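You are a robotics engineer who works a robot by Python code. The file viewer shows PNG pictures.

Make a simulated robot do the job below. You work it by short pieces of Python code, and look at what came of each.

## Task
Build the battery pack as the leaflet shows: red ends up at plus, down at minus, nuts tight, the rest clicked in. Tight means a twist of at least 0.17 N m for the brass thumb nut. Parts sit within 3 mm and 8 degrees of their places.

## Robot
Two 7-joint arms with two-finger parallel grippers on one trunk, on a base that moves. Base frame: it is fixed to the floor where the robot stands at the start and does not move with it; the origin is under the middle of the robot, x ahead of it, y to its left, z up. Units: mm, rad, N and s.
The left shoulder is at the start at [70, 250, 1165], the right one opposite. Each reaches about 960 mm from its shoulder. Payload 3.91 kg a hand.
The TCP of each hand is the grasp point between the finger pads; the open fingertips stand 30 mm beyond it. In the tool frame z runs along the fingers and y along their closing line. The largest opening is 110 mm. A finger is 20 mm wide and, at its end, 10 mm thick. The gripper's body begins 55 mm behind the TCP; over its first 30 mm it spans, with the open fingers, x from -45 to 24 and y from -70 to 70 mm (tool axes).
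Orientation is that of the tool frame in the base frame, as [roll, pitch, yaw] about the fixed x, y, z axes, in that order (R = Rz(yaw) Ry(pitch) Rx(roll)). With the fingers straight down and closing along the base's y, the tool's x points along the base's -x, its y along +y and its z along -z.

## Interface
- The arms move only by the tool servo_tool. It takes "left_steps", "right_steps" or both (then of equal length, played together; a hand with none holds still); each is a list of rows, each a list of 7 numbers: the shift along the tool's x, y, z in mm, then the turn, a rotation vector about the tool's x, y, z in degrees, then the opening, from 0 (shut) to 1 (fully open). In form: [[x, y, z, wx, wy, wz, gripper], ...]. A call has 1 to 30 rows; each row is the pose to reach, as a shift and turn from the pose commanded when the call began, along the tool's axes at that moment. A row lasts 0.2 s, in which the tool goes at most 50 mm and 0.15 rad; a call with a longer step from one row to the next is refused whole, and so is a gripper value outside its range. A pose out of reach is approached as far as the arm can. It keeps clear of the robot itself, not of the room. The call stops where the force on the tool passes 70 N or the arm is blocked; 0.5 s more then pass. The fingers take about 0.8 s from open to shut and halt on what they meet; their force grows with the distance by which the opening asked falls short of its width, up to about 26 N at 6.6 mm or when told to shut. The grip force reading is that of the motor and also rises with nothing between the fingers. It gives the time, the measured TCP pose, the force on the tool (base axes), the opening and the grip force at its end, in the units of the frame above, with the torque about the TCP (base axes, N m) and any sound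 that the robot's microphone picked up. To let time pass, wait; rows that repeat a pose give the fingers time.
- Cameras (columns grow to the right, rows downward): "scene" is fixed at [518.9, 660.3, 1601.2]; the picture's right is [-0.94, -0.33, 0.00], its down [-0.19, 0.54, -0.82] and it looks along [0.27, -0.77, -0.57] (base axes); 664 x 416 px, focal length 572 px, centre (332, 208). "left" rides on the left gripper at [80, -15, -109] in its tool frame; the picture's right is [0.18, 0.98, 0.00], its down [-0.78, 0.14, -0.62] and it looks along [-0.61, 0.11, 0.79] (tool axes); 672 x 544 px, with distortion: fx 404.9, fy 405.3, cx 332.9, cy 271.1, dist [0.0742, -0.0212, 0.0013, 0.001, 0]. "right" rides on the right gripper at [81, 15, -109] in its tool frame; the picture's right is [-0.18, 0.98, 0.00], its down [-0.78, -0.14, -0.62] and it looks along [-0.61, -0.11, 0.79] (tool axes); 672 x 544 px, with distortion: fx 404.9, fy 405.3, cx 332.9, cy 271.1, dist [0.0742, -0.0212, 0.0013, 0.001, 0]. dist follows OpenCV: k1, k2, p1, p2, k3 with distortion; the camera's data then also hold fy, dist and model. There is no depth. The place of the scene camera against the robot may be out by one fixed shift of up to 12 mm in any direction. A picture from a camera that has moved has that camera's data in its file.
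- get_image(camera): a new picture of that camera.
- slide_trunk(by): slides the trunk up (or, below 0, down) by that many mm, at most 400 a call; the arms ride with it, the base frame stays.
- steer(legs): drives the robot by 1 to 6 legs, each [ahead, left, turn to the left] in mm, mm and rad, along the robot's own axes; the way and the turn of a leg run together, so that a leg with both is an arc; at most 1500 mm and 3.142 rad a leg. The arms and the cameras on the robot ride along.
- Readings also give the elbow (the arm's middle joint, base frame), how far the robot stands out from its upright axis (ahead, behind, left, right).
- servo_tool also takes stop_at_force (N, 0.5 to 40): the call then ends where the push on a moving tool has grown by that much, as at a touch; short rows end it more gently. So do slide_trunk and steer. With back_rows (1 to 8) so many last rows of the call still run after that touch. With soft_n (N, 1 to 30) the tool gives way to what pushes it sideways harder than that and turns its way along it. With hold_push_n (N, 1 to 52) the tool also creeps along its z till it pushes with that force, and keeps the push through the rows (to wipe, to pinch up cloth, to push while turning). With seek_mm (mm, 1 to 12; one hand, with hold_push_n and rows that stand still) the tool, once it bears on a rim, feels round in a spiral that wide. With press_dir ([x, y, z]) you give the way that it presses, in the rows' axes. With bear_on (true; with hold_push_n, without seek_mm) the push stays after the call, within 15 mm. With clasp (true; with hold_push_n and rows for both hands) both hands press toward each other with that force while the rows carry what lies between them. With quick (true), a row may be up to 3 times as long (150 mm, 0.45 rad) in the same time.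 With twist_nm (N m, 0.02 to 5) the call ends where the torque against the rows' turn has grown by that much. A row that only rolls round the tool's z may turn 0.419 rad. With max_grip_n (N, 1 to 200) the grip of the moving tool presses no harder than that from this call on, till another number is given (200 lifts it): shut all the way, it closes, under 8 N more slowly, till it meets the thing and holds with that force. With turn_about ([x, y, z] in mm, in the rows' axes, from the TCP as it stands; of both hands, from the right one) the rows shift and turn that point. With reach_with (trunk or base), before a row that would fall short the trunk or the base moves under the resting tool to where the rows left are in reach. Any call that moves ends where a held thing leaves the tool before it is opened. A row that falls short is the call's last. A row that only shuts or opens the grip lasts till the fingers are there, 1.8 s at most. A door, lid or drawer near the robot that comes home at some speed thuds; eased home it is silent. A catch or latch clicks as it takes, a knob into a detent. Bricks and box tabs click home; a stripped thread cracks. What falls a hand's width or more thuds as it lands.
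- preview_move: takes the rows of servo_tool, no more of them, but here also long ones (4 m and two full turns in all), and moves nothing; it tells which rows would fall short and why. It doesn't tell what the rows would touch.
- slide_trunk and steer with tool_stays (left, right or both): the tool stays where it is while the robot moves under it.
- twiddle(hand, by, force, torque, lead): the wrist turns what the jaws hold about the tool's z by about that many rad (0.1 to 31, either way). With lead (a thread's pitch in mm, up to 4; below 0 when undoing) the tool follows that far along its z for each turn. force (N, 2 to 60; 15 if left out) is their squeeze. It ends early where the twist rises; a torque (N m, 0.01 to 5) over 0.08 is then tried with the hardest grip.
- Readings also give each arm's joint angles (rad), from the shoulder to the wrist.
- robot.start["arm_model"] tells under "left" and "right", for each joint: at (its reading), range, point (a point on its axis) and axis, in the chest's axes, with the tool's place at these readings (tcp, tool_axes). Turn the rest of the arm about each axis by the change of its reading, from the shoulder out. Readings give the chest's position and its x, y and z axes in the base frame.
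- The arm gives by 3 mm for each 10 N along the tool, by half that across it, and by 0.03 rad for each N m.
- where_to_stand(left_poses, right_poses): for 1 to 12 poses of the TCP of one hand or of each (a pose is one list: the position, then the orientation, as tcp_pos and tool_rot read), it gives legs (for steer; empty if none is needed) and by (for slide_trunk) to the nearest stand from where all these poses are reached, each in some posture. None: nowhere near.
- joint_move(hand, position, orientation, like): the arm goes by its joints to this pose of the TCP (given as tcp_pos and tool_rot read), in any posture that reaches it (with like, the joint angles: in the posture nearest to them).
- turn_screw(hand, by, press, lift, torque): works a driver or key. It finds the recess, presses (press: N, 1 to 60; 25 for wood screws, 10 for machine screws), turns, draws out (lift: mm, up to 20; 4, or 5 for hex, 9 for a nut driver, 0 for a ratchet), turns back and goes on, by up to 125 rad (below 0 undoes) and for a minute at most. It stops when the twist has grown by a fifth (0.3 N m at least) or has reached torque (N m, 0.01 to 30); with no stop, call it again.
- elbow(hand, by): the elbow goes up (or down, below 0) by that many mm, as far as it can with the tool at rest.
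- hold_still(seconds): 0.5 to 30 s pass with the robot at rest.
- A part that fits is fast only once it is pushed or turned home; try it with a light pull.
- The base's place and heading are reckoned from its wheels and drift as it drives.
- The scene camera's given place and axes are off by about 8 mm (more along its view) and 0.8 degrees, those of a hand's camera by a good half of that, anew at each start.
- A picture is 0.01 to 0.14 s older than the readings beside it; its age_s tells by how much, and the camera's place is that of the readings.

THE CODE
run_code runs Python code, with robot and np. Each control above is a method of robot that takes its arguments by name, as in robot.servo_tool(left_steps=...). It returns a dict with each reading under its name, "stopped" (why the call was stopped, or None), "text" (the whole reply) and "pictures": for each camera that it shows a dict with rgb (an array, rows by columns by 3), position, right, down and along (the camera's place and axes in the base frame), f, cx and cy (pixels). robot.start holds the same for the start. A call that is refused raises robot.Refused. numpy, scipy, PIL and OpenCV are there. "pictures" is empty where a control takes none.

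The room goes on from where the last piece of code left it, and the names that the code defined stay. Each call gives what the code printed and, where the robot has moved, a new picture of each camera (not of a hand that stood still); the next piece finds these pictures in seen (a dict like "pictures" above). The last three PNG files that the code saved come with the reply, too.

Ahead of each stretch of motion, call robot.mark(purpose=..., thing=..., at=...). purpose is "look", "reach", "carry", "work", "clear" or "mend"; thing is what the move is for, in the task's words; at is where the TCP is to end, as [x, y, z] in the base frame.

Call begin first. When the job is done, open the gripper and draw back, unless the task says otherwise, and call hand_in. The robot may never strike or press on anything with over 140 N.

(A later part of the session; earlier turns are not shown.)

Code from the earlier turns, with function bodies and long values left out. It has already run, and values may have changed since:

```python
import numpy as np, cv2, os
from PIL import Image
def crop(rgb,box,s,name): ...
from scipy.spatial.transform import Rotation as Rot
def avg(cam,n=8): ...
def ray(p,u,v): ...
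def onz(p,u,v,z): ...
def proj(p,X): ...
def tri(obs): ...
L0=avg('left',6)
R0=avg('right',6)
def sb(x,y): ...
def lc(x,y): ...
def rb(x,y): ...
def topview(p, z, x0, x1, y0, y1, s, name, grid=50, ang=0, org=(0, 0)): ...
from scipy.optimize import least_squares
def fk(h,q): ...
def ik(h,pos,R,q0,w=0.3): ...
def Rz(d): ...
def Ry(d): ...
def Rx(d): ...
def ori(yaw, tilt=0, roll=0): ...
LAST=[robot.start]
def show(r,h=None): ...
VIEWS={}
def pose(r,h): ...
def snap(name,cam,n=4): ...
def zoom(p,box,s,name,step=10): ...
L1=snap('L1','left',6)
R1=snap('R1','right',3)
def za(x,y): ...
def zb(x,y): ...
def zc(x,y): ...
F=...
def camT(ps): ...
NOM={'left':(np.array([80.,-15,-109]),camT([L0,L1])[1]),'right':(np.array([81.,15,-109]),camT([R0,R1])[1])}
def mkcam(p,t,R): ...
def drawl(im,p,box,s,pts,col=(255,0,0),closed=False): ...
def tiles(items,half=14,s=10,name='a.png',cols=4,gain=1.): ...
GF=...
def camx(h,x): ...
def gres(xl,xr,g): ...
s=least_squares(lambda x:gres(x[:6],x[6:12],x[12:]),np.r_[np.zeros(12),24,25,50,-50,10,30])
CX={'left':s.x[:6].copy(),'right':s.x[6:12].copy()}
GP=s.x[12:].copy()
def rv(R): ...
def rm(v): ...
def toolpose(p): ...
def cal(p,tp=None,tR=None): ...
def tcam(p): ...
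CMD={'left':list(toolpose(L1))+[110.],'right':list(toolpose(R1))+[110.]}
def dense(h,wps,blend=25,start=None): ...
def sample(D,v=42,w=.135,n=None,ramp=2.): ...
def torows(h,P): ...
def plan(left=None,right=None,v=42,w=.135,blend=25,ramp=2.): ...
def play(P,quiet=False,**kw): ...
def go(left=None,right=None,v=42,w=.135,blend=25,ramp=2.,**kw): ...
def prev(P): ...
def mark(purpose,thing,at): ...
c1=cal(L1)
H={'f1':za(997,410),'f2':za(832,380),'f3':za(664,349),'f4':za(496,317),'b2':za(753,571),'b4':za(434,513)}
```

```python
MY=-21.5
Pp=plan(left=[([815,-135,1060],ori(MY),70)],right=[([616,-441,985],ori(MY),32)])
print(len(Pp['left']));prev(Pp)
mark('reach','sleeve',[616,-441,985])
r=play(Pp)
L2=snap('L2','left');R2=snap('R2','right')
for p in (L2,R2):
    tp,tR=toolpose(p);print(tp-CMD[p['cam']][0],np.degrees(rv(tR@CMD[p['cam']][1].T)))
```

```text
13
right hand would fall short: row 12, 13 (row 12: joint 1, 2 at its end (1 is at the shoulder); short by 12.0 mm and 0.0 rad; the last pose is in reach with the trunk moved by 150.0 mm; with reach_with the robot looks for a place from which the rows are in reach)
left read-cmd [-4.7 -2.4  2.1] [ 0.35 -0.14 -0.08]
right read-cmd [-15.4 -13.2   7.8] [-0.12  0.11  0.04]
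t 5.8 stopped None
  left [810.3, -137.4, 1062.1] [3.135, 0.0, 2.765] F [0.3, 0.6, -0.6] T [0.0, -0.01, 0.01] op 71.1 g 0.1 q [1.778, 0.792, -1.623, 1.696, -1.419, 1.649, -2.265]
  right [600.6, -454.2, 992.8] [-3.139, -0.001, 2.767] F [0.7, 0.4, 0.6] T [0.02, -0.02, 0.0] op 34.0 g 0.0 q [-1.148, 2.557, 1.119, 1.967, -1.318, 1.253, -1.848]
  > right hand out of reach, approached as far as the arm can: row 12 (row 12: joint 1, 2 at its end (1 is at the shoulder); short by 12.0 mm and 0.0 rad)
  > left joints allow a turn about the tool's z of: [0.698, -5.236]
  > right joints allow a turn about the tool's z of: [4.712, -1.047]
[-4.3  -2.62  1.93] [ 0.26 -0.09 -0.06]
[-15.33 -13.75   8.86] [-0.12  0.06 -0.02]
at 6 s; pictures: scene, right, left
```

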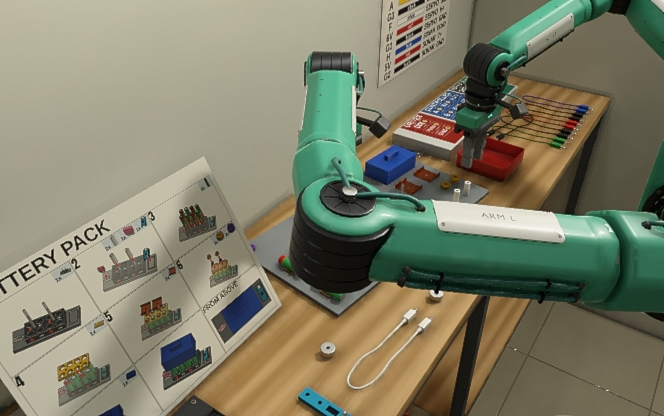

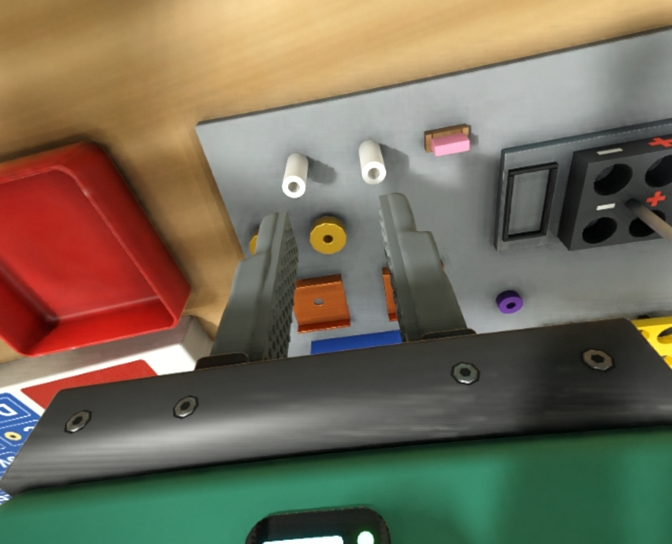

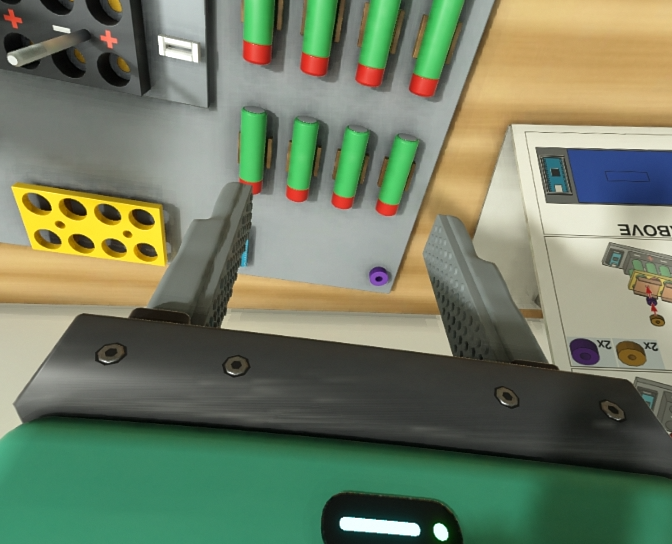

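```python
CMD['left']=[Pp['left'][11][0].copy(),Pp['left'][11][1].copy(),Pp['left'][11][2]]
CMD['right']=list(toolpose(R2))+[34.]
print(toolpose(L2)[0]-CMD['left'][0]);print(r['text'])
def chest(r=None):
    r=r or LAST[0];A=np.array(r['chest axes']);return np.array(r['chest position']),A
C,A=chest();print(A)
for Ax in (A,A.T):
    p,R,_=fk('right',r['right_joint angles']);print(C+Ax@p,r['right_tcp_pos'])
def FK(h,q):
    C,A=chest();p,R,pts=fk(h,q);return C+A.T@p,A.T@R,C+pts@A
def IK(h,p,R,q0,w=.3):
    C,A=chest();return ik(h,A@(np.array(p)-C),A@R,np.array(q0,float),w)
q0=np.array(r['right_joint angles'])
for seed in ([1.0,.57,-1.19,1.84,-2.01,1.74,-1.99],[1.4,.7,-1.5,2.,-1.6,1.6,-1.7],[1.99,.585,-2.02,1.967,-1.318,1.253,-1.848],[.6,.8,-.8,2.,-2.1,1.9,-2.]):
    q1,e=IK('right',[616,-441,1000],ori(MY),seed);print(q1,e)
    for f in np.linspace(0,1,7):
        p,R,pts=FK('right',q0+(q1-q0)*f);print('   ',p.round(),R[:,2],pts[3].round())
```

```text
[0.16 2.49 0.91]
time: 5.8
left_tcp_pos: [810.3, -137.4, 1062.1]
left_tool_rot: [3.135, 0.0, 2.765]
left_wrist_force: [0.3, 0.6, -0.6]
left_ft_torque: [0.0, -0.01, 0.01]
left_opening: 71.1
left_grasp_force: 0.1
left_joint angles: [1.778, 0.792, -1.623, 1.696, -1.419, 1.649, -2.265]
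left_elbow: [669.5, 206.7, 1223.0]
right_tcp_pos: [600.6, -454.2, 992.8]
right_tool_rot: [-3.139, -0.001, 2.767]
right_wrist_force: [0.7, 0.4, 0.6]
right_ft_torque: [0.02, -0.02, 0.0]
right_opening: 34.0
right_grasp_force: 0.0
right_joint angles: [-1.148, 2.557, 1.119, 1.967, -1.318, 1.253, -1.848]
right_elbow: [364.8, -723.7, 1294.3]
right hand out of reach, approached as far as the arm can: row 12 (row 12: joint 1, 2 at its end (1 is at the shoulder); short by 12.0 mm and 0.0 rad)
left joints allow a turn about the tool's z of: [0.698, -5.236]
right joints allow a turn about the tool's z of: [4.712, -1.047]
trunk travel left (down, up): [-600.0, 340.0]
robot x, y, heading: [153.0, -163.9, -0.341]
stands out: [661.0, 290.0, 596.0, 535.0]
chest position: [161.8, -163.4, 1161.9]
chest axes: [[0.9414, -0.3373, -0.004], [0.3373, 0.9414, -0.0003], [0.0039, -0.001, 1.0]]
[[ 0.94 -0.34 -0.  ]
 [ 0.34  0.94 -0.  ]
 [ 0.   -0.    1.  ]]
[ 684.72 -107.44  998.52] [600.6, -454.2, 992.8]
[ 600.08 -451.72  994.4 ] [600.6, -454.2, 992.8]
[ 1.23  0.52 -1.08  1.91 -1.75  1.96 -1.83] 0.00018209483907669565
    [ 600. -452.  994.] [ 0. -0. -1.] [ 370. -720. 1296.]
    [ 548. -677. 1063.] [ 0.04 -0.21 -0.98] [ 208. -773. 1337.]
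    [ 442. -798. 1061.] [ 0.01 -0.17 -0.99] [  72. -797. 1278.]
    [ 401. -805.  988.] [ 0.03  0.04 -1.  ] [  25. -803. 1152.]
    [ 460. -723.  927.] [ 0.03  0.24 -0.97] [  92. -796. 1035.]
    [ 557. -587.  937.] [-0.02  0.26 -0.97] [ 239. -768.  993.]
    [ 616. -441. 1000.] [-0. -0. -1.] [ 397. -707. 1054.]
[ 1.53  0.6  -1.44  1.91 -1.57  1.68 -1.8 ] 9.001434111571203e-05
    [ 600. -452.  994.] [ 0. -0. -1.] [ 370. -720. 1296.]
    [ 547. -679. 1065.] [ 0.05 -0.2  -0.98] [ 204. -769. 1348.]
    [ 445. -796. 1062.] [ 0.07 -0.12 -0.99] [  64. -791. 1291.]
    [ 418. -792.  988.] [ 0.12  0.11 -0.99] [  24. -802. 1168.]
    [ 489. -697.  938.] [ 0.12  0.32 -0.94] [ 102. -806. 1065.]
    [ 575. -557.  955.] [ 0.03  0.32 -0.95] [ 251. -788. 1054.]
    [ 616. -441. 1000.] [-0. -0. -1.] [ 390. -732. 1151.]
[ 1.99  0.54 -2.    1.91 -1.3   1.26 -1.86] 3.550761836162647e-05
    [ 600. -452.  994.] [ 0. -0. -1.] [ 370. -720. 1296.]
    [ 541. -689. 1068.] [ 0.08 -0.16 -0.98] [ 187. -766. 1357.]
    [ 444. -794. 1051.] [ 0.17 -0.01 -0.99] [  44. -788. 1286.]
    [ 452. -757.  974.] [ 0.28  0.28 -0.92] [  28. -803. 1155.]
    [ 543. -623.  949.] [ 0.23  0.51 -0.83] [ 140. -811. 1081.]
    [ 601. -480.  974.] [ 0.05  0.45 -0.89] [ 295. -788. 1136.]
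    [ 616. -441. 1000.] [-0. -0. -1.] [ 383. -709. 1297.]
[ 1.23  0.52 -1.08  1.91 -1.75  1.96 -1.83] 0.0005134188691347163
    [ 600. -452.  994.] [ 0. -0. -1.] [ 370. -720. 1296.]
    [ 548. -677. 1063.] [ 0.04 -0.21 -0.98] [ 208. -773. 1337.]
    [ 442. -798. 1061.] [ 0.01 -0.17 -0.99] [  72. -797. 1278.]
    [ 401. -805.  988.] [ 0.03  0.04 -1.  ] [  25. -803. 1152.]
    [ 460. -723.  927.] [ 0.03  0.24 -0.97] [  92. -796. 1035.]
    [ 557. -587.  937.] [-0.02  0.26 -0.97] [ 239. -768.  993.]
    [ 616. -441. 1000.] [-0. -0. -1.] [ 397. -707. 1054.]
at 6 s; pictures: none, as the robot has not moved
```

```python
def segd(p,a,b):
    t=np.clip(np.dot(p-a,b-a)/np.dot(b-a,b-a),0,1);return np.linalg.norm(p-a-t*(b-a))
a=FK('right',q0)[0]
for tgt in ([520,-620,1050],[500,-650,1060],[540,-600,1080],[480,-680,1060],[540,-620,1100]):
  for seed in ([1.2,1.1,-1.1,2.0,-1.6,1.7,-2.2],[1.6,1.1,-1.5,2.0,-1.5,1.55,-2.2]):
    q1,e=IK('right',tgt,ori(MY),seed)
    ps=np.array([FK('right',q0+(q1-q0)*f)[0] for f in np.linspace(0,1,15)])
    print(tgt,q1,round(e,2),'dev',round(max(segd(p,a,np.array(tgt)) for p in ps)),'minz',ps[:,2].min().round(),'elb',FK('right',q1)[2][3].round())
```

```text
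[520, -620, 1050] [ 1.34  1.05 -1.07  2.05 -1.53  1.89 -2.14] 0.0 dev 221 minz 994.0 elb [ 223. -809. 1124.]
[520, -620, 1050] [ 1.68  1.1  -1.49  2.05 -1.44  1.71 -2.16] 0.0 dev 228 minz 994.0 elb [ 208. -813. 1187.]
[500, -650, 1060] [ 1.34  1.14 -1.04  2.05 -1.51  1.89 -2.22] 0.0 dev 190 minz 994.0 elb [ 190. -815. 1131.]
[500, -650, 1060] [ 1.69  1.19 -1.47  2.05 -1.43  1.74 -2.24] 0.0 dev 200 minz 994.0 elb [ 176. -818. 1186.]
[540, -600, 1080] [ 1.41  0.97 -1.07  2.   -1.5   1.94 -2.09] 0.0 dev 248 minz 994.0 elb [ 259. -801. 1135.]
[540, -600, 1080] [ 1.73  1.02 -1.47  2.   -1.39  1.75 -2.11] 0.0 dev 251 minz 994.0 elb [ 239. -805. 1201.]
[480, -680, 1060] [ 1.32  1.23 -1.02  2.04 -1.5   1.88 -2.31] 0.0 dev 163 minz 994.0 elb [ 156. -819. 1136.]
[480, -680, 1060] [ 1.69  1.27 -1.46  2.04 -1.44  1.75 -2.32] 0.0 dev 175 minz 994.0 elb [ 144. -819. 1182.]
[540, -620, 1100] [ 1.47  0.99 -1.09  1.95 -1.47  1.96 -2.14] 0.0 dev 239 minz 994.0 elb [ 251. -804. 1149.]
[540, -620, 1100] [ 1.76  1.04 -1.45  1.95 -1.38  1.79 -2.17] 0.0 dev 243 minz 994.0 elb [ 231. -807. 1206.]
at 6 s; pictures: none, as the robot has not moved
```

```python
import re
def eul(R): return [float(x) for x in Rot.from_matrix(R).as_euler('xyz')]
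def play(P,quiet=False,check=True,**kw):
    n=len(next(iter(P.values())));nc=int(np.ceil(n/30));m=int(np.ceil(n/nc))
    if check:
        idx=np.unique(np.linspace(0,n-1,min(n,30)).round().astype(int))
        t=robot.preview_move(**{h+'_steps':torows(h,[P[h][i] for i in idx]) for h in P})['text']
        if 'short' in t and 'no row' not in t.lower(): raise RuntimeError('preview: '+t)
    for i in range(0,n,m):
        r=robot.servo_tool(**{h+'_steps':torows(h,P[h][i:i+m]) for h in P},**kw)
        bad=bool(r['stopped']) or 'out of reach' in r['text']
        for h in P:
            e=P[h][i:i+m][-1];tp,tR=pose(r,h)
            CMD[h]=[e[0].copy(),e[1].copy(),e[2]]
            if not quiet: print(h,'read-cmd',tp-e[0],np.degrees(rv(tR@e[1].T)))
        LAST[0]=r
        if not quiet or bad: show(r,list(P)[0] if len(P)==1 else None)
        if bad:
            for h in P: CMD[h][:2]=pose(r,h)
            break
    return r
def show(r,h=None):
    LAST[0]=r
    print('t',r['time'],'stopped',r['stopped'],'chest',r['chest position'])
    for hh in ([h] if h else ['left','right']):
        print(' ',hh,r[hh+'_tcp_pos'],'F',r[hh+'_wrist_force'],'T',r[hh+'_ft_torque'],'op',r[hh+'_opening'],'g',r[hh+'_grasp_force'],'q',np.round(r[hh+'_joint angles'],2))
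    for l in r['text'].split('\n'):
        if not any(l.startswith(k) for k in('time','left_','right_','trunk travel','robot x','stands out','chest','left joints allow','right joints allow')): print('  >',l)
tgt=[495.,-660.,1060.]
q1,e=IK('right',tgt,ori(MY),[1.6,1.2,-1.35,2.05,-1.46,1.78,-2.25])
mark('mend','right arm posture',tgt)
r=robot.joint_move(hand='right',position=tgt,orientation=eul(ori(MY)),like=[float(x) for x in q1]);show(r)
CMD['right']=[np.array(tgt),ori(MY),34.]
Pp=plan(right=[([616,-441,975],ori(MY),32)]);prev(Pp)
mark('reach','sleeve',[616,-441,975])
r=play(Pp)
R3=snap('R3','right');tp,tR=toolpose(R3);print(tp-CMD['right'][0],np.degrees(rv(tR@CMD['right'][1].T)))
```

```text
t 12.9 stopped None chest [161.1, -164.3, 1165.5]
  left [810.0, -137.9, 1062.1] F [0.3, 0.1, -0.3] T [-0.02, 0.02, 0.03] op 71.1 g 0.0 q [ 1.77  0.8  -1.62  1.7  -1.43  1.64 -2.27]
  right [496.2, -661.2, 1060.5] F [0.5, 0.1, -0.8] T [-0.01, -0.01, -0.02] op 34.0 g 0.0 q [ 1.54  1.2  -1.29  2.05 -1.46  1.79 -2.24]
every row is in reach
right read-cmd [-0.3 -1.4  0.6] [-0.07  0.21 -0.19]
t 15.8 stopped None chest [161.6, -162.0, 1165.9]
  right [615.7, -442.4, 975.6] F [-0.5, -0.1, 0.7] T [0.01, 0.0, -0.02] op 32.7 g 0.1 q [ 1.45  0.6  -1.42  1.92 -1.64  1.68 -1.79]
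[-0.38 -0.7   1.21] [-0.03  0.18 -0.25]
at 16 s; pictures: scene, right
```

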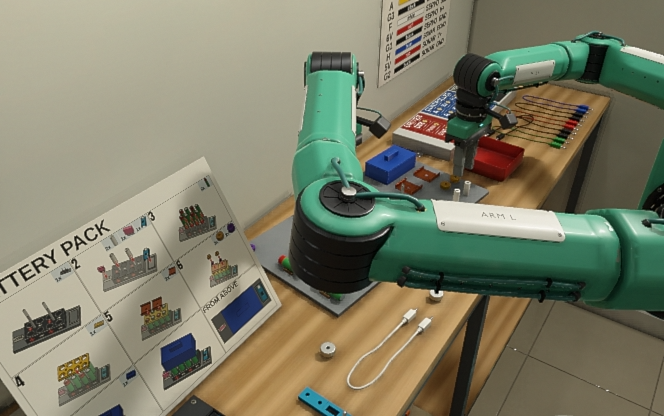

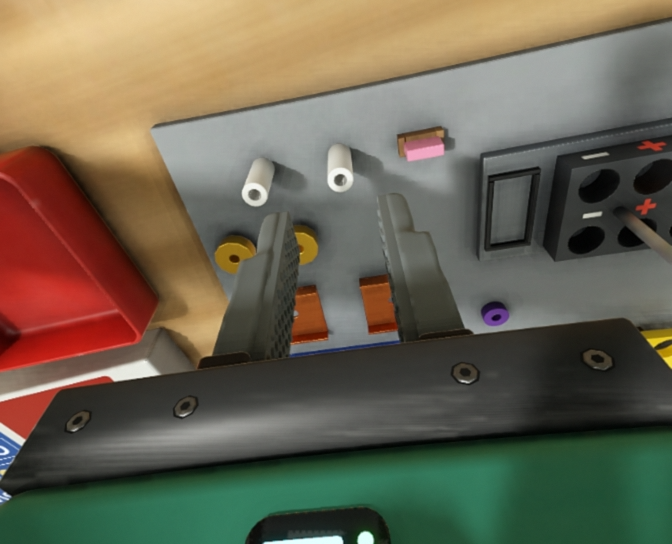

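```python
from scipy.ndimage import map_coordinates,gaussian_filter1d
def samp(p,X):
    uv=proj(p,X.reshape(-1,3));return np.stack([map_coordinates(p['rgb'][...,k].astype(float),[uv[:,1],uv[:,0]],order=1,mode='nearest') for k in range(3)],-1).reshape(X.shape[:-1]+(3,))
def circ(p,X,r,rng=(2.5,1.2,.9),ax=None,pol=0,tol=.3):
    X=np.array(X,float);e1,e2=(np.array([1.,0,0]),np.array([0,1.,0])) if ax is None else ax
    an=np.linspace(0,2*np.pi,60,endpoint=False);U=np.outer(np.cos(an),e1)+np.outer(np.sin(an),e2);rs=np.random.RandomState(0);r0=r
    for g in rng:
        t=np.linspace(max(r-g,.2),r+g,41);I=samp(p,X+U[:,None,:]*t[None,:,None])
        I=np.sqrt(I) if pol<9 else I
        G=gaussian_filter1d(I,.25/(t[1]-t[0]),axis=1,order=1,mode='nearest');M=np.linalg.norm(G,axis=2)
        if pol: M=M*(np.sign(G.sum(2))==pol)
        k=M.argmax(1);ok=(k>0)&(k<40)&(M.max(1)>.25*np.median(M.max(1)))
        Q=np.stack([np.cos(an)*t[k],np.sin(an)*t[k]],1)[ok]
        if len(Q)<10: return None
        def fit(Q):
            s=np.linalg.lstsq(np.c_[2*Q,np.ones(len(Q))],(Q**2).sum(1),rcond=None)[0];return s[:2],np.sqrt(max(s[2]+s[:2]@s[:2],1e-9))
        best=None
        for it in range(150):
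            c,rr=fit(Q[rs.choice(len(Q),3,replace=False)])
            if abs(rr-r0)>max(.7,.12*r0): continue
            inl=abs(np.linalg.norm(Q-c,axis=1)-rr)<tol
            if best is None or inl.sum()>best.sum(): best=inl
        if best is None: return None
        c,r=fit(Q[best]);best=abs(np.linalg.norm(Q-c,axis=1)-r)<tol;c,r=fit(Q[best]);X=X+c[0]*e1+c[1]*e2
    return dict(X=X,r=r,uv=proj(p,X)[0],n=int(best.sum()),ring=X+U*r)
OBS={}   # (view,feature)->(u,v)
def meas(view,feats,name='a.png',cols=6,store=True,minn=28,**kw):
    p=cal(VIEWS[view]);ts=[];out={}
    for k,(X,r) in feats.items():
        u,v=proj(p,X)[0]
        if not(3<u<669 and 3<v<541): continue
        o=circ(p,X,r,**kw)
        if o is None: print(k,'none');continue
        h=max(8,1.5*np.abs(proj(p,o['ring'])-o['uv']).max());box=np.array([o['uv'][0]-h,o['uv'][1]-h,o['uv'][0]+h,o['uv'][1]+h]);s=150/(2*h)
        im=cv2.warpAffine(p['rgb'],np.array([[s,0,-box[0]*s],[0,s,-box[1]*s]]),(150,150),flags=cv2.INTER_CUBIC)
        drawl(im,p,box,s,o['ring'],(255,0,255),True);cv2.putText(im,'%s %s %d'%(view,k,o['n']),(2,12),0,.42,(0,255,255),1);ts.append(im)
        print(view,k,o['X'],round(o['r'],2),o['n']);out[k]=o
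        if store and o['n']>=minn: OBS[(view,k)]=tuple(o['uv'])
    TS.extend(ts);return out
TS=[]
def flush(name='a.png',cols=8):
    ts=list(TS);TS.clear()
    if not ts: return
    cols=min(cols,len(ts))
    while len(ts)%cols: ts.append(np.zeros_like(ts[0]))
    Image.fromarray(np.vstack([np.hstack(ts[i:i+cols]) for i in range(0,len(ts),cols)])).save(name)
def seed(view,d,z): 
    p=cal(VIEWS[view]);return {k:(onz(p,u,v,z),r) for k,(u,v,r) in d.items()}
meas('L1',seed('L1',{k:(H[k][1],H[k][2],9.4) for k in H},892))
meas('L1',seed('L1',{'sl1':(171,102.6,6.5),'sl2':(232.2,116.2,6.5)},901))
meas('L1',seed('L1',{'n1':(141.6,147.6,2.7),'n2':(192.6,157.8,2.7)},880),rng=(1.2,.8))
meas('L1',seed('L1',{'w1':(317.3,258.8,3)},874),rng=(1.2,.8))
meas('R2',seed('R2',{'f4':(612,179,9.4),'b4':(599,230,9.4)},892))
meas('R2',seed('R2',{'sl1':(294,186,6.5),'sl2':(373.5,173.5,6.5)},901))
meas('R2',seed('R2',{'n2':(328,239,2.7)},880),rng=(1.2,.8));meas('R2',seed('R2',{'w1':(510,305,3)},874),rng=(1.2,.8))
meas('R3',seed('R3',{'f4':(599,186,9.4),'b4':(586,240,9.4),'f3':(654,178,9.4)},892))
meas('R3',seed('R3',{'sl1':(255,195,6.5),'sl2':(340,180,6.5)},901))
meas('R3',seed('R3',{'n1':(234,258,2.7)},880),rng=(1.2,.8));meas('R3',seed('R3',{'w1':(495,317,3)},874),rng=(1.2,.8))
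meas('L2',seed('L2',{'b1':(114,67,9.4),'b2':(67,58,9.4),'f1':(108,5,9.4)},892))
flush()
zoom(L2,(0,0,240,290),4,'b.png');zoom(L2,(520,130,672,380),4.5,'c.png');
```

```text
L1 f1 [ 724.95 -262.79  892.  ] 9.24 51
L1 f2 [ 715.52 -286.37  892.  ] 9.3 55
L1 f3 [ 706.16 -310.01  892.  ] 9.32 51
L1 f4 [ 696.63 -333.5   892.  ] 9.4 45
L1 b2 [ 746.41 -298.55  892.  ] 9.17 43
L1 b4 [ 727.7  -345.56  892.  ] 9.09 50
L1 sl1 [ 603.5  -480.58  901.  ] 6.39 58
L1 sl2 [ 619.64 -439.96  901.  ] 6.4 58
L1 n1 [ 637.78 -528.09  880.  ] 2.95 56
L1 n2 [ 652.69 -490.08  880.  ] 3.04 57
L1 w1 [ 779.81 -407.32  874.  ] 3.02 59
R2 f4 [ 693.59 -335.88  892.  ] 9.07 59
R2 b4 [ 724.11 -347.91  892.  ] 8.91 55
R2 sl1 [ 601.15 -481.27  901.  ] 6.34 58
R2 sl2 [ 616.95 -441.15  901.  ] 6.3 58
R2 n2 [ 650.26 -490.74  880.  ] 2.89 59
R2 w1 [ 776.11 -408.82  874.  ] 2.67 58
R3 f4 [ 695.05 -335.77  892.  ] 9.13 60
R3 b4 [ 725.62 -347.75  892.  ] 8.93 54
R3 f3 [ 704.34 -312.53  892.  ] 9.11 47
R3 sl1 [ 602.67 -480.8   901.  ] 6.34 56
R3 sl2 [ 618.44 -440.91  901.  ] 6.29 57
R3 n1 [ 636.64 -528.11  880.  ] 2.9 58
R3 w1 [ 777.78 -408.71  874.  ] 2.86 58
L2 b1 [ 760.84 -267.74  892.  ] 9.34 57
L2 b2 [ 751.68 -291.35  892.  ] 9.2 38
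L2 f1 [ 730.25 -255.52  892.  ] 9.37 38
at 16 s; pictures: a.png, b.png, c.png
```

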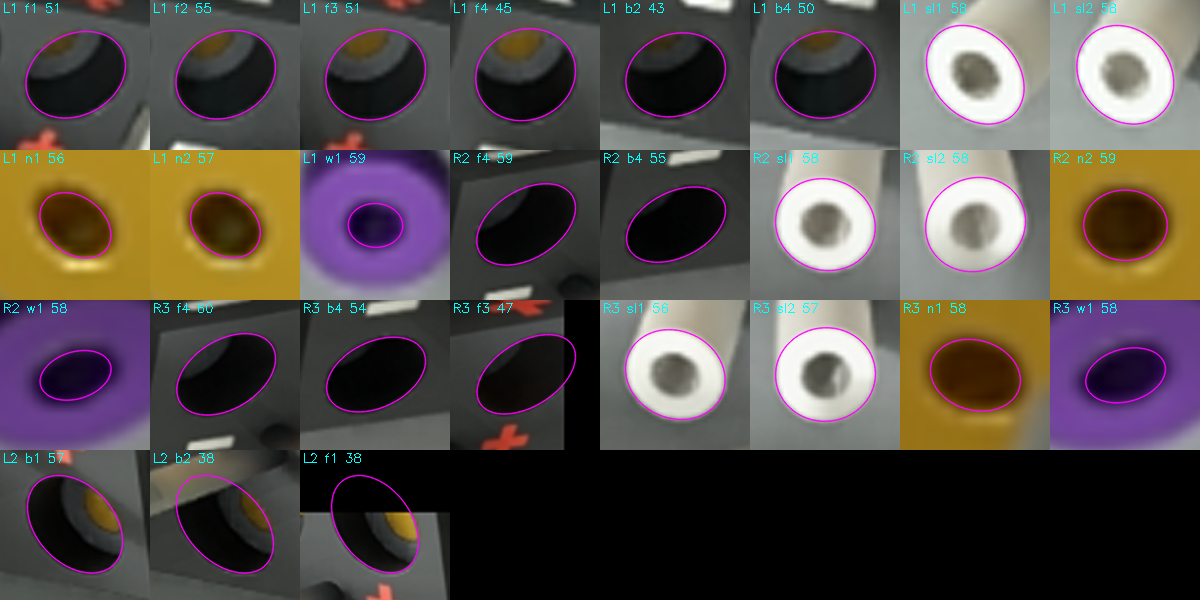

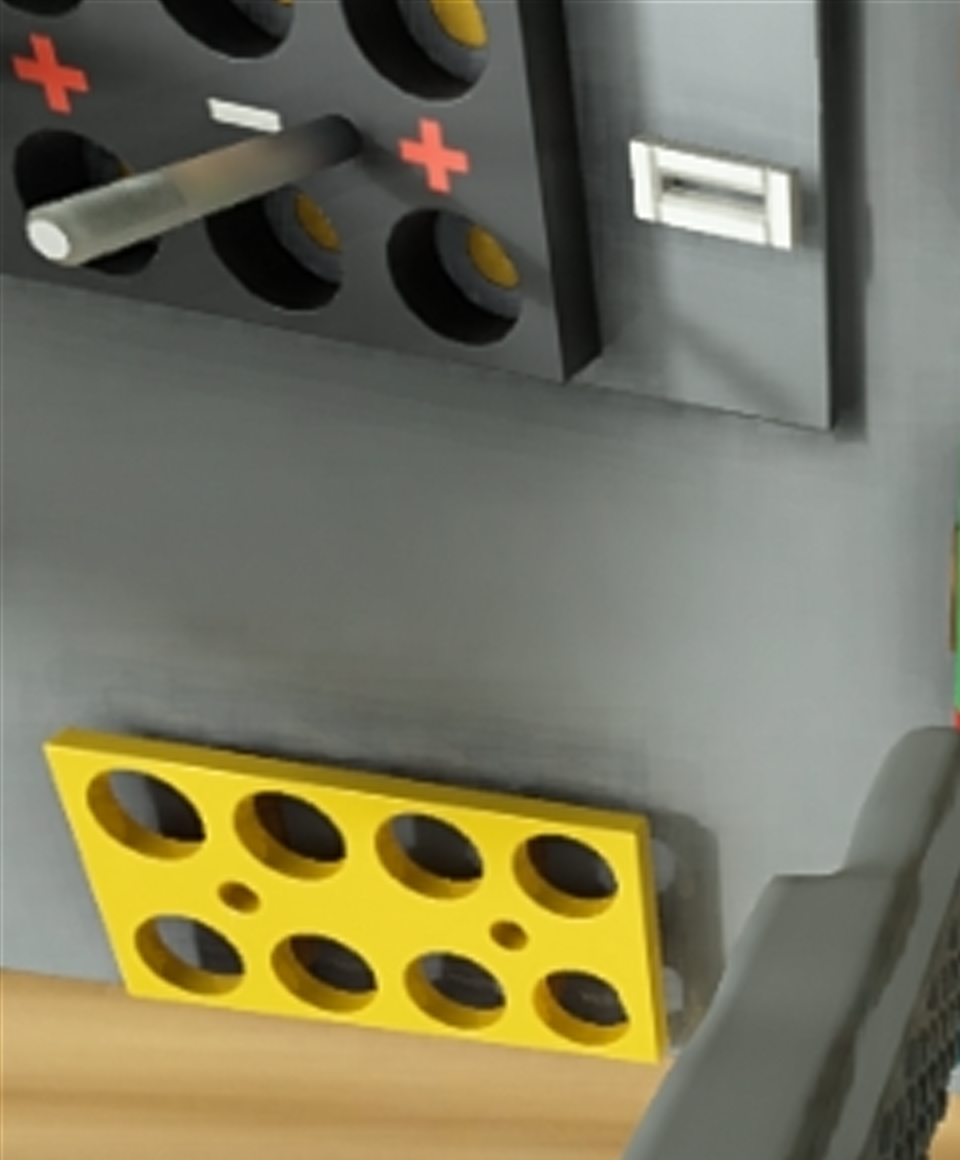

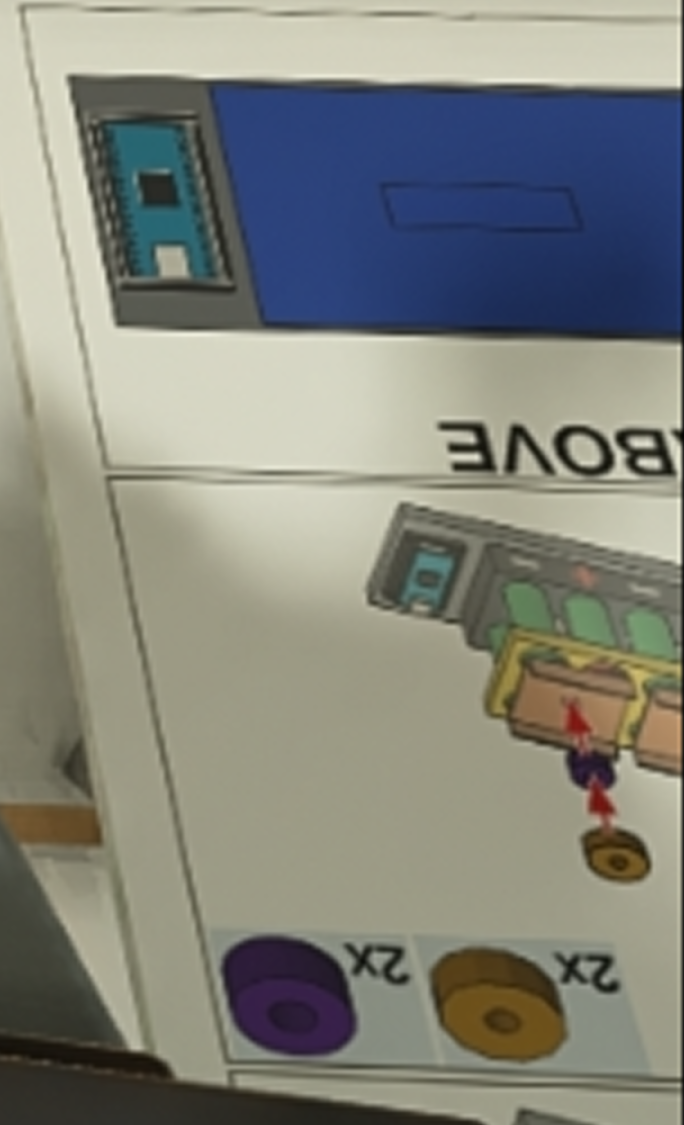

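```python
def zl2(x,y): return (x/4,y/4)
OBS[('L2','st1')]=zl2(50,239);OBS[('L1','st1')]=za(987,774)[1:];OBS[('L1','st2')]=za(609,707)[1:]
sp1={'yf1':zc(664,300),'yf2':zc(532,279),'yf3':zc(400,259),'yf4':zc(266,238),'yb1':zc(608,423),'yb2':zc(483,403),'yb3':zc(355,383),'yb4':zc(227,363)}
meas('L1',seed('L1',{k:(v[1],v[2],9.8) for k,v in sp1.items()},880),rng=(2,1,.8))
sp2={'yf1':(566,875),'yf2':(430,855),'yf3':(291,834),'yf4':(147,813),'yb1':(582,1006),'yb2':(456,989),'yb3':(325,971),'yb4':(190,954)}
meas('L2',seed('L2',{k:zl2(*v)+(9.8,) for k,v in sp2.items()},880),rng=(2,1,.8))
meas('L2',seed('L2',{'w2':(379,279,3)},872),rng=(1.2,.8))
flush()
HP=np.array([725.,-305,885,-21.5,33.5,26,960,26])   # x,y,ztop,yaw,row pitch,col pitch,stud top,stud y
PT={};DV={}
def hpt(k,HP):
    if re.fullmatch('[fb][1-4]',k): l=[(-.5 if k[0]=='f' else .5)*HP[4],(2.5-int(k[1]))*HP[5],0]
    elif k in('st1','st2'): l=[0,HP[5]*(1 if k=='st1' else -1),HP[6]-HP[2]]
    else: return None
    return HP[:3]+Rz(HP[3])@l
SIG={}
def bundle(views=None,verbose=True,fixcam=False):
    global HP,GP
    ob={k:v for k,v in OBS.items() if views is None or k[0] in views}
    vs=sorted({k[0] for k in ob});cnt={}
    for v,f in ob: cnt[f]=cnt.get(f,0)+1
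    fs=[f for f in cnt if hpt(f,HP) is None and cnt[f]>1]
    for f in fs:
        if f not in PT: PT[f]=tri([(cal(VIEWS[v]),)+ob[(v,g)] for v,g in ob if g==f])[0]
    base={v:VIEWS[v].get('prior') or toolpose(VIEWS[v]) for v in vs}
    x0=np.r_[CX['left'],CX['right'],GP,HP,np.concatenate([DV.get(v,np.zeros(6)) for v in vs]),np.concatenate([PT[f] for f in fs]) if fs else []]
    byv={v:[f for (vv,f) in ob if vv==v and (f in fs or hpt(f,HP) is not None)] for v in vs}
    def res(x,rep=False):
        out=[gres(x[:6],x[6:12],x[12:18]),[(x[25]-26)]];hp=x[18:26];o=26+6*len(vs)
        for i,v in enumerate(vs):
            d=x[26+6*i:32+6*i];p=VIEWS[v];tp=base[v][0]+d[:3];tR=rm(np.radians(d[3:]))@base[v][1]
            t,R=camx(p['cam'],x[:6] if p['cam']=='left' else x[6:12]);c=mkcam(p,tp+tR@t,tR@R)
            out.append(d/np.array([.7,.7,.7,.1,.1,.1]))
            if not byv[v]: continue
            X=[x[o+3*fs.index(f):o+3*fs.index(f)+3] if f in fs else hpt(f,hp) for f in byv[v]]
            e=proj(c,X)-np.array([ob[(v,f)] for f in byv[v]]);out.append(e.ravel()/.3)
            if rep:
                DV[v]=d.copy();p['best']=(tp,tR)
                if verbose: print(v,d,'rms',np.sqrt((e**2).mean()).round(2),{f:ee.round(1).tolist() for f,ee in zip(byv[v],e) if abs(ee).max()>.8})
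        return np.concatenate(out)
    s=least_squares(res,x0,loss='soft_l1',f_scale=2.5,max_nfev=25);x=s.x;res(x,True)
    CX['left']=x[:6].copy();CX['right']=x[6:12].copy();GP=x[12:18].copy();HP=x[18:26].copy();o=26+6*len(vs)
    for i,f in enumerate(fs): PT[f]=x[o+3*i:o+3*i+3].copy()
    sd=np.sqrt(np.diag(np.linalg.pinv(s.jac.T@s.jac)))
    print('CX',CX['left'],CX['right']);print('HP',HP,sd[18:26])
    if verbose:
        for i,f in enumerate(fs): print(f,PT[f],sd[o+3*i:o+3*i+3])
bundle()
```

```text
L1 yf1 [ 863.79 -316.34  880.  ] 9.68 51
L1 yf2 [ 854.61 -340.22  880.  ] 9.65 49
L1 yf3 [ 844.92 -363.92  880.  ] 9.58 49
L1 yf4 [ 835.71 -387.83  880.  ] 9.58 52
L1 yb1 [ 894.84 -328.77  880.  ] 9.4 48
L1 yb2 [ 885.6  -352.54  880.  ] 9.59 45
L1 yb3 [ 876.06 -376.21  880.  ] 9.4 44
L1 yb4 [ 866.5  -399.91  880.  ] 9.64 46
L2 yf1 [ 867.2 -311.5  880. ] 9.73 51
L2 yf2 [ 857.66 -335.33  880.  ] 9.77 53
L2 yf3 [ 848.22 -359.04  880.  ] 9.79 51
L2 yf4 [ 838.66 -382.85  880.  ] 9.79 51
L2 yb1 [ 898.15 -324.01  880.  ] 9.75 40
L2 yb2 [ 888.8  -347.64  880.  ] 9.74 48
L2 yb3 [ 879.18 -371.47  880.  ] 9.78 50
L2 yb4 [ 869.64 -395.13  880.  ] 9.78 55
L2 w2 [ 976.09 -129.83  872.  ] 2.77 53
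L1 [-0.42  0.5   0.5  -0.06 -0.02 -0.01] rms 0.11 {}
L2 [-0.1  -0.29  0.08 -0.02  0.01  0.02] rms 0.08 {}
R2 [ 0.62 -0.32  0.05  0.   -0.02 -0.01] rms 0.06 {}
R3 [-0.08  0.11 -0.66  0.    0.04 -0.01] rms 0.07 {}
CX [ 1.9  -3.09  0.45  0.03 -0.23  0.35] [ 0.9  -2.25  2.07 -0.38  0.18  0.2 ]
HP [ 731.79 -302.95  883.09  -21.7    34.16   26.03  955.26   26.  ] [0.6  0.45 0.93 0.14 0.15 0.09 0.77 1.  ]
sl1 [ 605.95 -485.55  889.56] [0.96 1.25 2.87]
sl2 [ 622.48 -443.13  890.1 ] [0.85 0.64 2.04]
n1 [ 641.12 -534.4   869.19] [1.32 1.89 3.18]
n2 [ 656.1  -494.4   870.67] [1.22 1.13 2.52]
w1 [ 786.59 -409.04  865.29] [1.4  0.54 1.64]
yf1 [ 870.09 -315.82  874.39] [1.   0.61 1.2 ]
yf2 [ 860.35 -340.08  874.6 ] [0.98 0.62 1.19]
yf3 [ 850.71 -364.28  874.53] [0.96 0.64 1.2 ]
yf4 [ 840.98 -388.54  874.69] [0.96 0.67 1.21]
yb1 [ 901.61 -328.5   874.56] [1.12 0.65 1.26]
yb2 [ 892.14 -352.68  874.54] [1.1  0.67 1.25]
yb3 [ 882.2  -376.79  874.79] [1.08 0.69 1.25]
yb4 [ 872.47 -400.92  874.81] [1.07 0.73 1.26]
at 16 s; pictures: a.png
```

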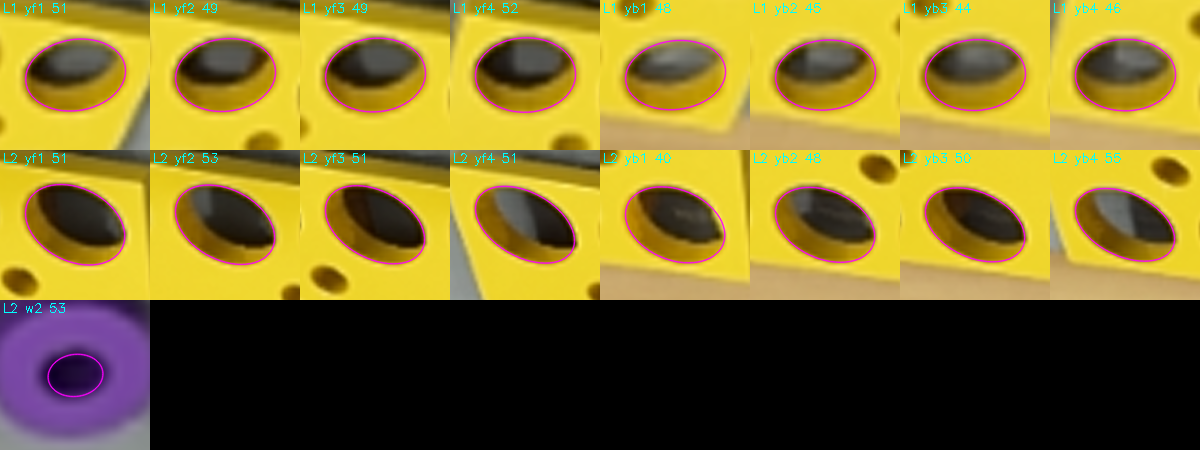

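```python
def C_(v): return cal(VIEWS[v])
def toH(X): return Rz(-HP[3])@(np.array(X)-[HP[0],HP[1],0])
def frH(l): return Rz(HP[3])@np.array(l,float)+[HP[0],HP[1],0]
def vert(p,uv,X):
    o,d=ray(p,*uv);s=np.dot(X[:2]-o[:2],d[:2])/np.dot(d[:2],d[:2]);return o+s*d
c1,c2,r2,r3=C_('L1'),C_('L2'),C_('R2'),C_('R3')
T=onz(c1,*za(420,220)[1:],HP[2]);print('blk',toH(T),toH(vert(c1,za(414,173)[1:],T)))
T=onz(c1,*za(1123,352)[1:],HP[2]);print('blk',toH(T),toH(vert(c1,za(1093,301)[1:],T)))
T=onz(c2,*zl2(565,381),HP[2]);print('blk',toH(T),toH(vert(c2,zl2(602,353),T)))
for a,b in zip([(1090,472),(1245,500),(1213,560),(1062,535)],[(630,139),(790,169),(793,249),(635,217)]):
    X,e=tri([(c1,)+za(*a)[1:],(c2,)+zl2(*b)]);print('socket',toH(X),e)
zoom(R3,(380,110,600,280),6,'a.png');zoom(R3,(140,110,380,290),5,'b.png');
```

```text
blk [-29.55 -53.91 883.09] [-29.67 -53.65 866.59]
blk [-30.16  53.12 883.09] [-30.44  53.34 866.56]
blk [ 29.55  53.99 883.09] [ 29.65  54.08 865.6 ]
socket [ -4.94  63.64 870.61] [0.3, 0.3]
socket [ -5.96  88.54 872.52] [0.3, 0.3]
socket [  5.32  88.63 872.72] [0.2, 0.2]
socket [  5.94  63.63 871.8 ] [0.4, 0.4]
at 16 s; pictures: a.png, b.png
```

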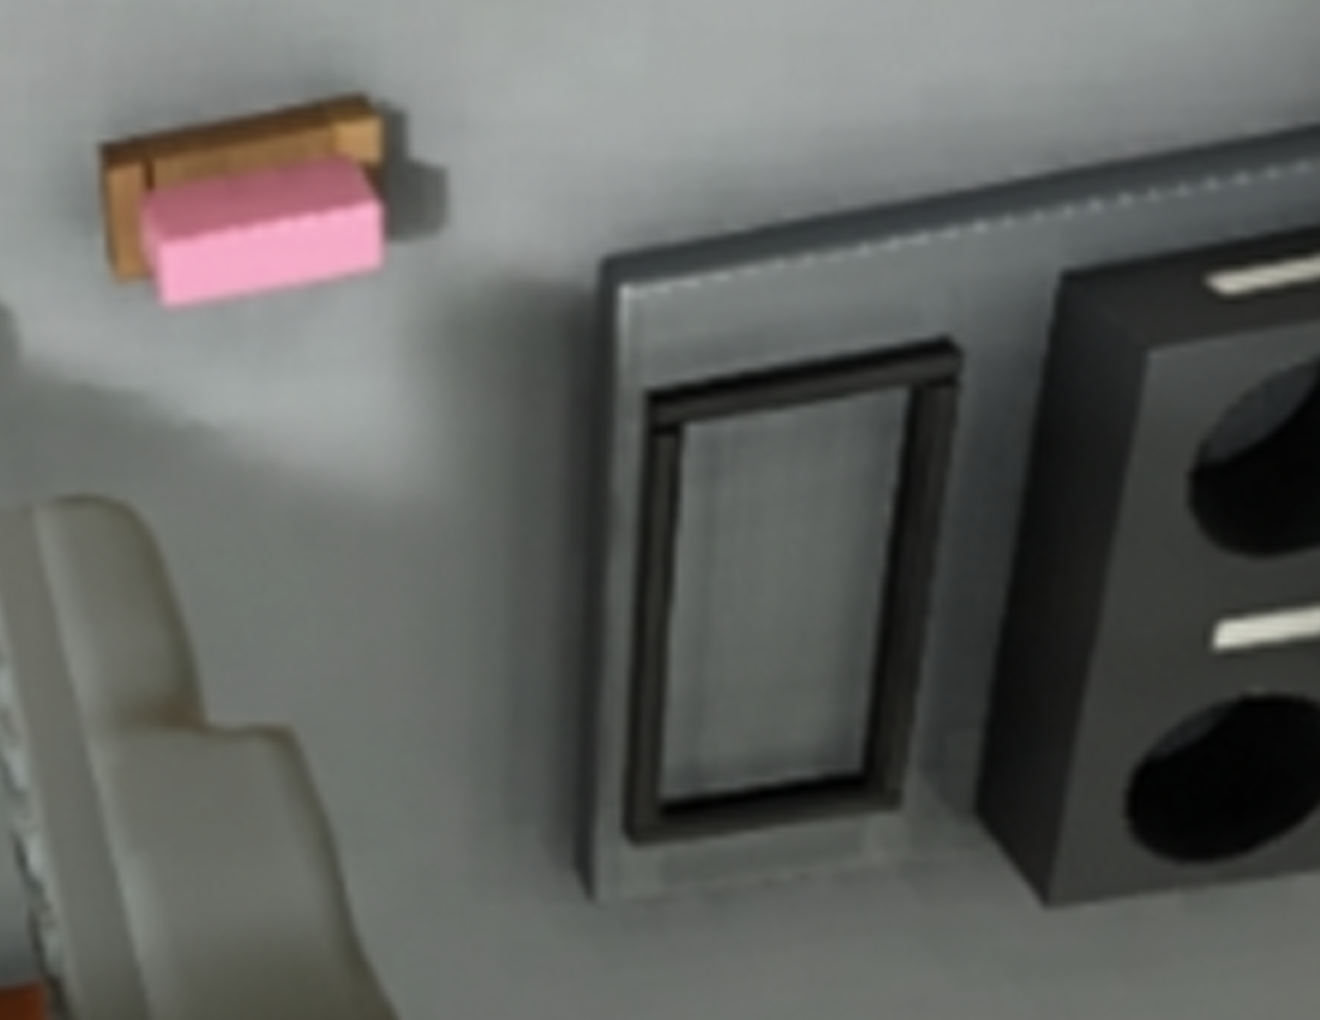

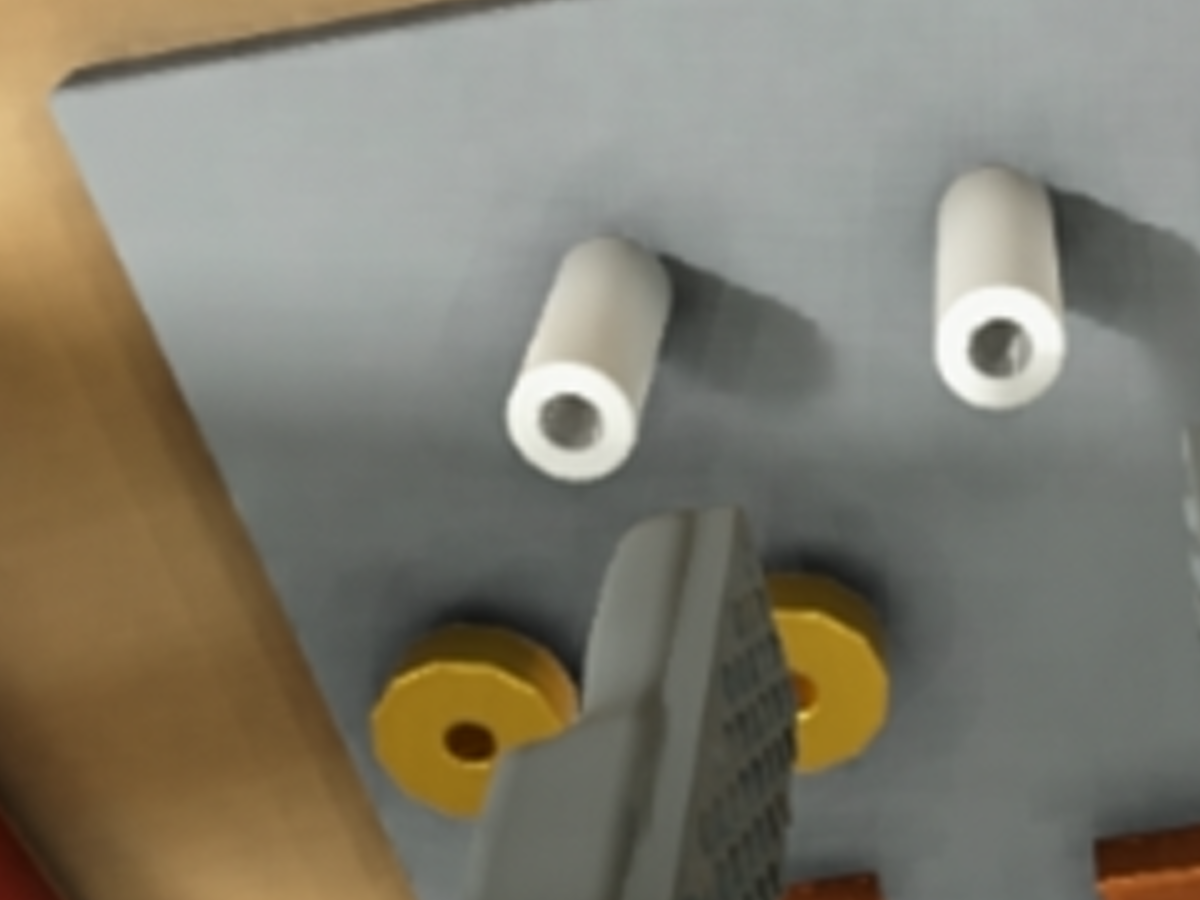

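```python
def ra(x,y): return (380+x/6,110+y/6)
def rb_(x,y): return (140+x/5,110+y/5)
T=onz(r3,*ra(1150,346),HP[2]);print('blk',toH(T),toH(vert(r3,ra(1062,270),T)))
T=onz(r3,*ra(1049,905),HP[2]);print('blk',toH(T),toH(vert(r3,ra(977,808),T)))
zp=867.
T=onz(r3,*ra(621,291),zp);print('plate',toH(T),toH(vert(r3,ra(601,260),T)))
for a,b in [((652,340+75),(170,172)),((961,357),(345,203)),((898,808),(270,490)),((636,843),(112,460))]:
    print('frame',toH(onz(r3,*ra(*a),870)),toH(onz(c1,*za(*b)[1:],870)))
for a in [(650,395),(950,337)]: print('frame foot',toH(onz(r3,*ra(*a),zp)))
for a in [(684,425),(912,386),(660,822),(876,787)]: print('frame inner',toH(onz(r3,*ra(*a),870)))
for a,b in [((160,238),(903,288)),((382,201),(1019,310)),((383,266),(1016,343)),((163,305),(900,318))]:
    X,e=tri([(r3,)+ra(*a),(c1,)+zb(*b)[1:]]);print('fuse top',toH(X),e,toH(onz(r3,*ra(*a),879)),toH(onz(c1,*zb(*b)[1:],879)))
T=onz(r3,*ra(160,238),879);print(toH(vert(r3,ra(141,203),T)))
for a in [(105,164),(384,115),(113,279)]: print('stand',toH(onz(r3,*ra(*a),865)))
for z in (858,861,864):
    print(z,[toH(onz(r3,*rb_(*a),z)) for a in [(996,166),(613,237)]],toH(onz(c1,*zb(697,178)[1:],z)),toH(onz(c1,109,28,z)),toH(onz(r3,*rb_(51,102),z)))
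for z in (889,891,893): print(z,toH(onz(r3,*OBS[('R3','sl2')],z)),toH(onz(r3,*OBS[('R3','sl1')],z)),circ(r3,onz(r3,*OBS[('R3','sl2')],z),6.6)['r'])
print(circ(r3,onz(r3,*OBS[('R3','sl2')],891),3.3,rng=(1,.8))['r'],circ(c2,hpt('b1',HP),9.5)['r'],circ(r3,hpt('f4',HP),9.5)['r'])
```

```text
blk [-30.32 -54.09 883.09] [-30.3 -54.1 866.2]
blk [ 29.5  -53.6  883.09] [ 29.46 -53.54 865.8 ]
plate [-36.41 -92.73 867.  ] [-36.53 -92.55 859.99]
frame [-25.03 -90.27 870.  ] [-23.84 -89.48 870.  ]
frame [-25.44 -63.44 870.  ] [-24.47 -63.08 870.  ]
frame [ 24.72 -63.39 870.  ] [ 25.01 -63.08 870.  ]
frame [ 24.28 -89.37 870.  ] [ 24.87 -89.05 870.  ]
frame foot [-25.53 -89.6  867.  ]
frame foot [-26.06 -63.32 867.  ]
frame inner [-23.43 -87.33 870.  ]
frame inner [-23.38 -67.38 870.  ]
frame inner [ 22.01 -87.07 870.  ]
frame inner [ 21.61 -65.84 870.  ]
fuse top [ -52.16 -134.59  874.86] [0.5, 0.5] [ -54.38 -134.9   879.  ] [ -53.04 -134.57  879.  ]
fuse top [ -52.57 -115.73  875.79] [0.1, 0.1] [ -53.99 -116.37  879.  ] [ -53.55 -115.76  879.  ]
fuse top [ -46.7  -115.46  875.06] [0.2, 0.2] [ -48.27 -116.34  879.  ] [ -48.25 -115.4   879.  ]
fuse top [ -47.15 -134.66  876.04] [0.1, 0.1] [ -48.38 -135.04  879.  ] [ -48.25 -134.46  879.  ]
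[ -54.26 -135.32  870.3 ]
stand [ -56.3  -137.65  865.  ]
stand [ -55.91 -113.23  865.  ]
stand [ -45.57 -137.76  865.  ]
858 [array([ -56.48, -169.29,  858.  ]), array([ -56.33, -213.81,  858.  ])] [ -56.21 -171.07  858.  ] [ -82.25 -267.52  858.  ] [ -81.34 -269.25  858.  ]
861 [array([ -57.57, -169.15,  861.  ]), array([ -57.42, -213.08,  861.  ])] [ -57.13 -170.6   861.  ] [ -82.95 -266.24  861.  ] [ -82.1  -267.77  861.  ]
864 [array([ -58.66, -169.01,  864.  ]), array([ -58.52, -212.34,  864.  ])] [ -58.05 -170.14  864.  ] [ -83.66 -264.96  864.  ] [ -82.86 -266.3   864.  ]
889 [ -49.25 -170.75  889.  ] [ -49.15 -216.31  889.  ] 6.685434314559392
891 [ -50.17 -170.62  891.  ] [ -50.07 -215.72  891.  ] 6.615996870318615
893 [ -51.09 -170.5   893.  ] [ -50.99 -215.12  893.  ] 6.546469384244309
3.1733745296131404 9.65020573078036 9.520474201385277
at 16 s; pictures: none, as the robot has not moved
```

```python
MY=float(HP[3]);ZM=860.
OFF={'left':[np.zeros(3),np.eye(3)],'right':[np.zeros(3),np.eye(3)]}   # command = wanted + OFF
def setoff(view,show_=True):
    p=VIEWS[view];h=p['cam'];tp,tR=p.get('best') or toolpose(p)
    OFF[h]=[CMD[h][0]-tp,CMD[h][1]@tR.T]
    if show_: print('OFF',h,OFF[h][0],np.degrees(rv(OFF[h][1])))
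def W(h,p,R,g=None): return (np.array(p,float)+OFF[h][0],OFF[h][1]@R,g)
def grip(h,g,n=1,**kw): return play({h:[(CMD[h][0].copy(),CMD[h][1].copy(),g)]*n},check=False,**kw)
setoff('R3')
h='right';s=PT['sl2'];R=ori(MY)
mark('reach','sleeve',[s[0],s[1],904])
go(right=[W(h,[s[0],s[1],940],R,26),W(h,[s[0],s[1],904],R,24)],v=30,blend=15)
r=grip(h,0)
st=hpt('st1',HP)
if 8<r['right_opening']<15:
    mark('carry','sleeve',[st[0],st[1],1007])
    go(right=[W(h,[s[0],s[1],990],R),W(h,[st[0]-15,st[1]-25,1018],R),W(h,[st[0],st[1],1007],R)],blend=[45,20])
    R4=snap('R4','right');zoom(R4,(230,100,460,300),5,'a.png')
```

```text
OFF right [ 0.45  0.59 -0.54] [ 0.03 -0.22  0.26]
right read-cmd [ 0.17 -0.17  0.34] [-0.1   0.12  0.2 ]
t 17.4 stopped None chest [161.7, -162.0, 1165.9]
  right [623.1, -442.7, 903.8] F [-0.5, -0.3, 0.4] T [-0.02, 0.03, 0.0] op 24.6 g 0.0 q [ 1.35  0.59 -1.49  1.89 -1.76  1.59 -1.83]
right read-cmd [ 0.37 -0.47  0.64] [-0.06  0.23  0.2 ]
t 18.0 stopped None chest [161.7, -162.0, 1165.9]
  right [623.3, -443.0, 904.1] F [0.2, -0.3, 0.1] T [0.0, -0.02, 0.01] op 0.1 g 20.4 q [ 1.35  0.59 -1.49  1.88 -1.76  1.59 -1.83]
at 18 s; pictures: scene, right
```

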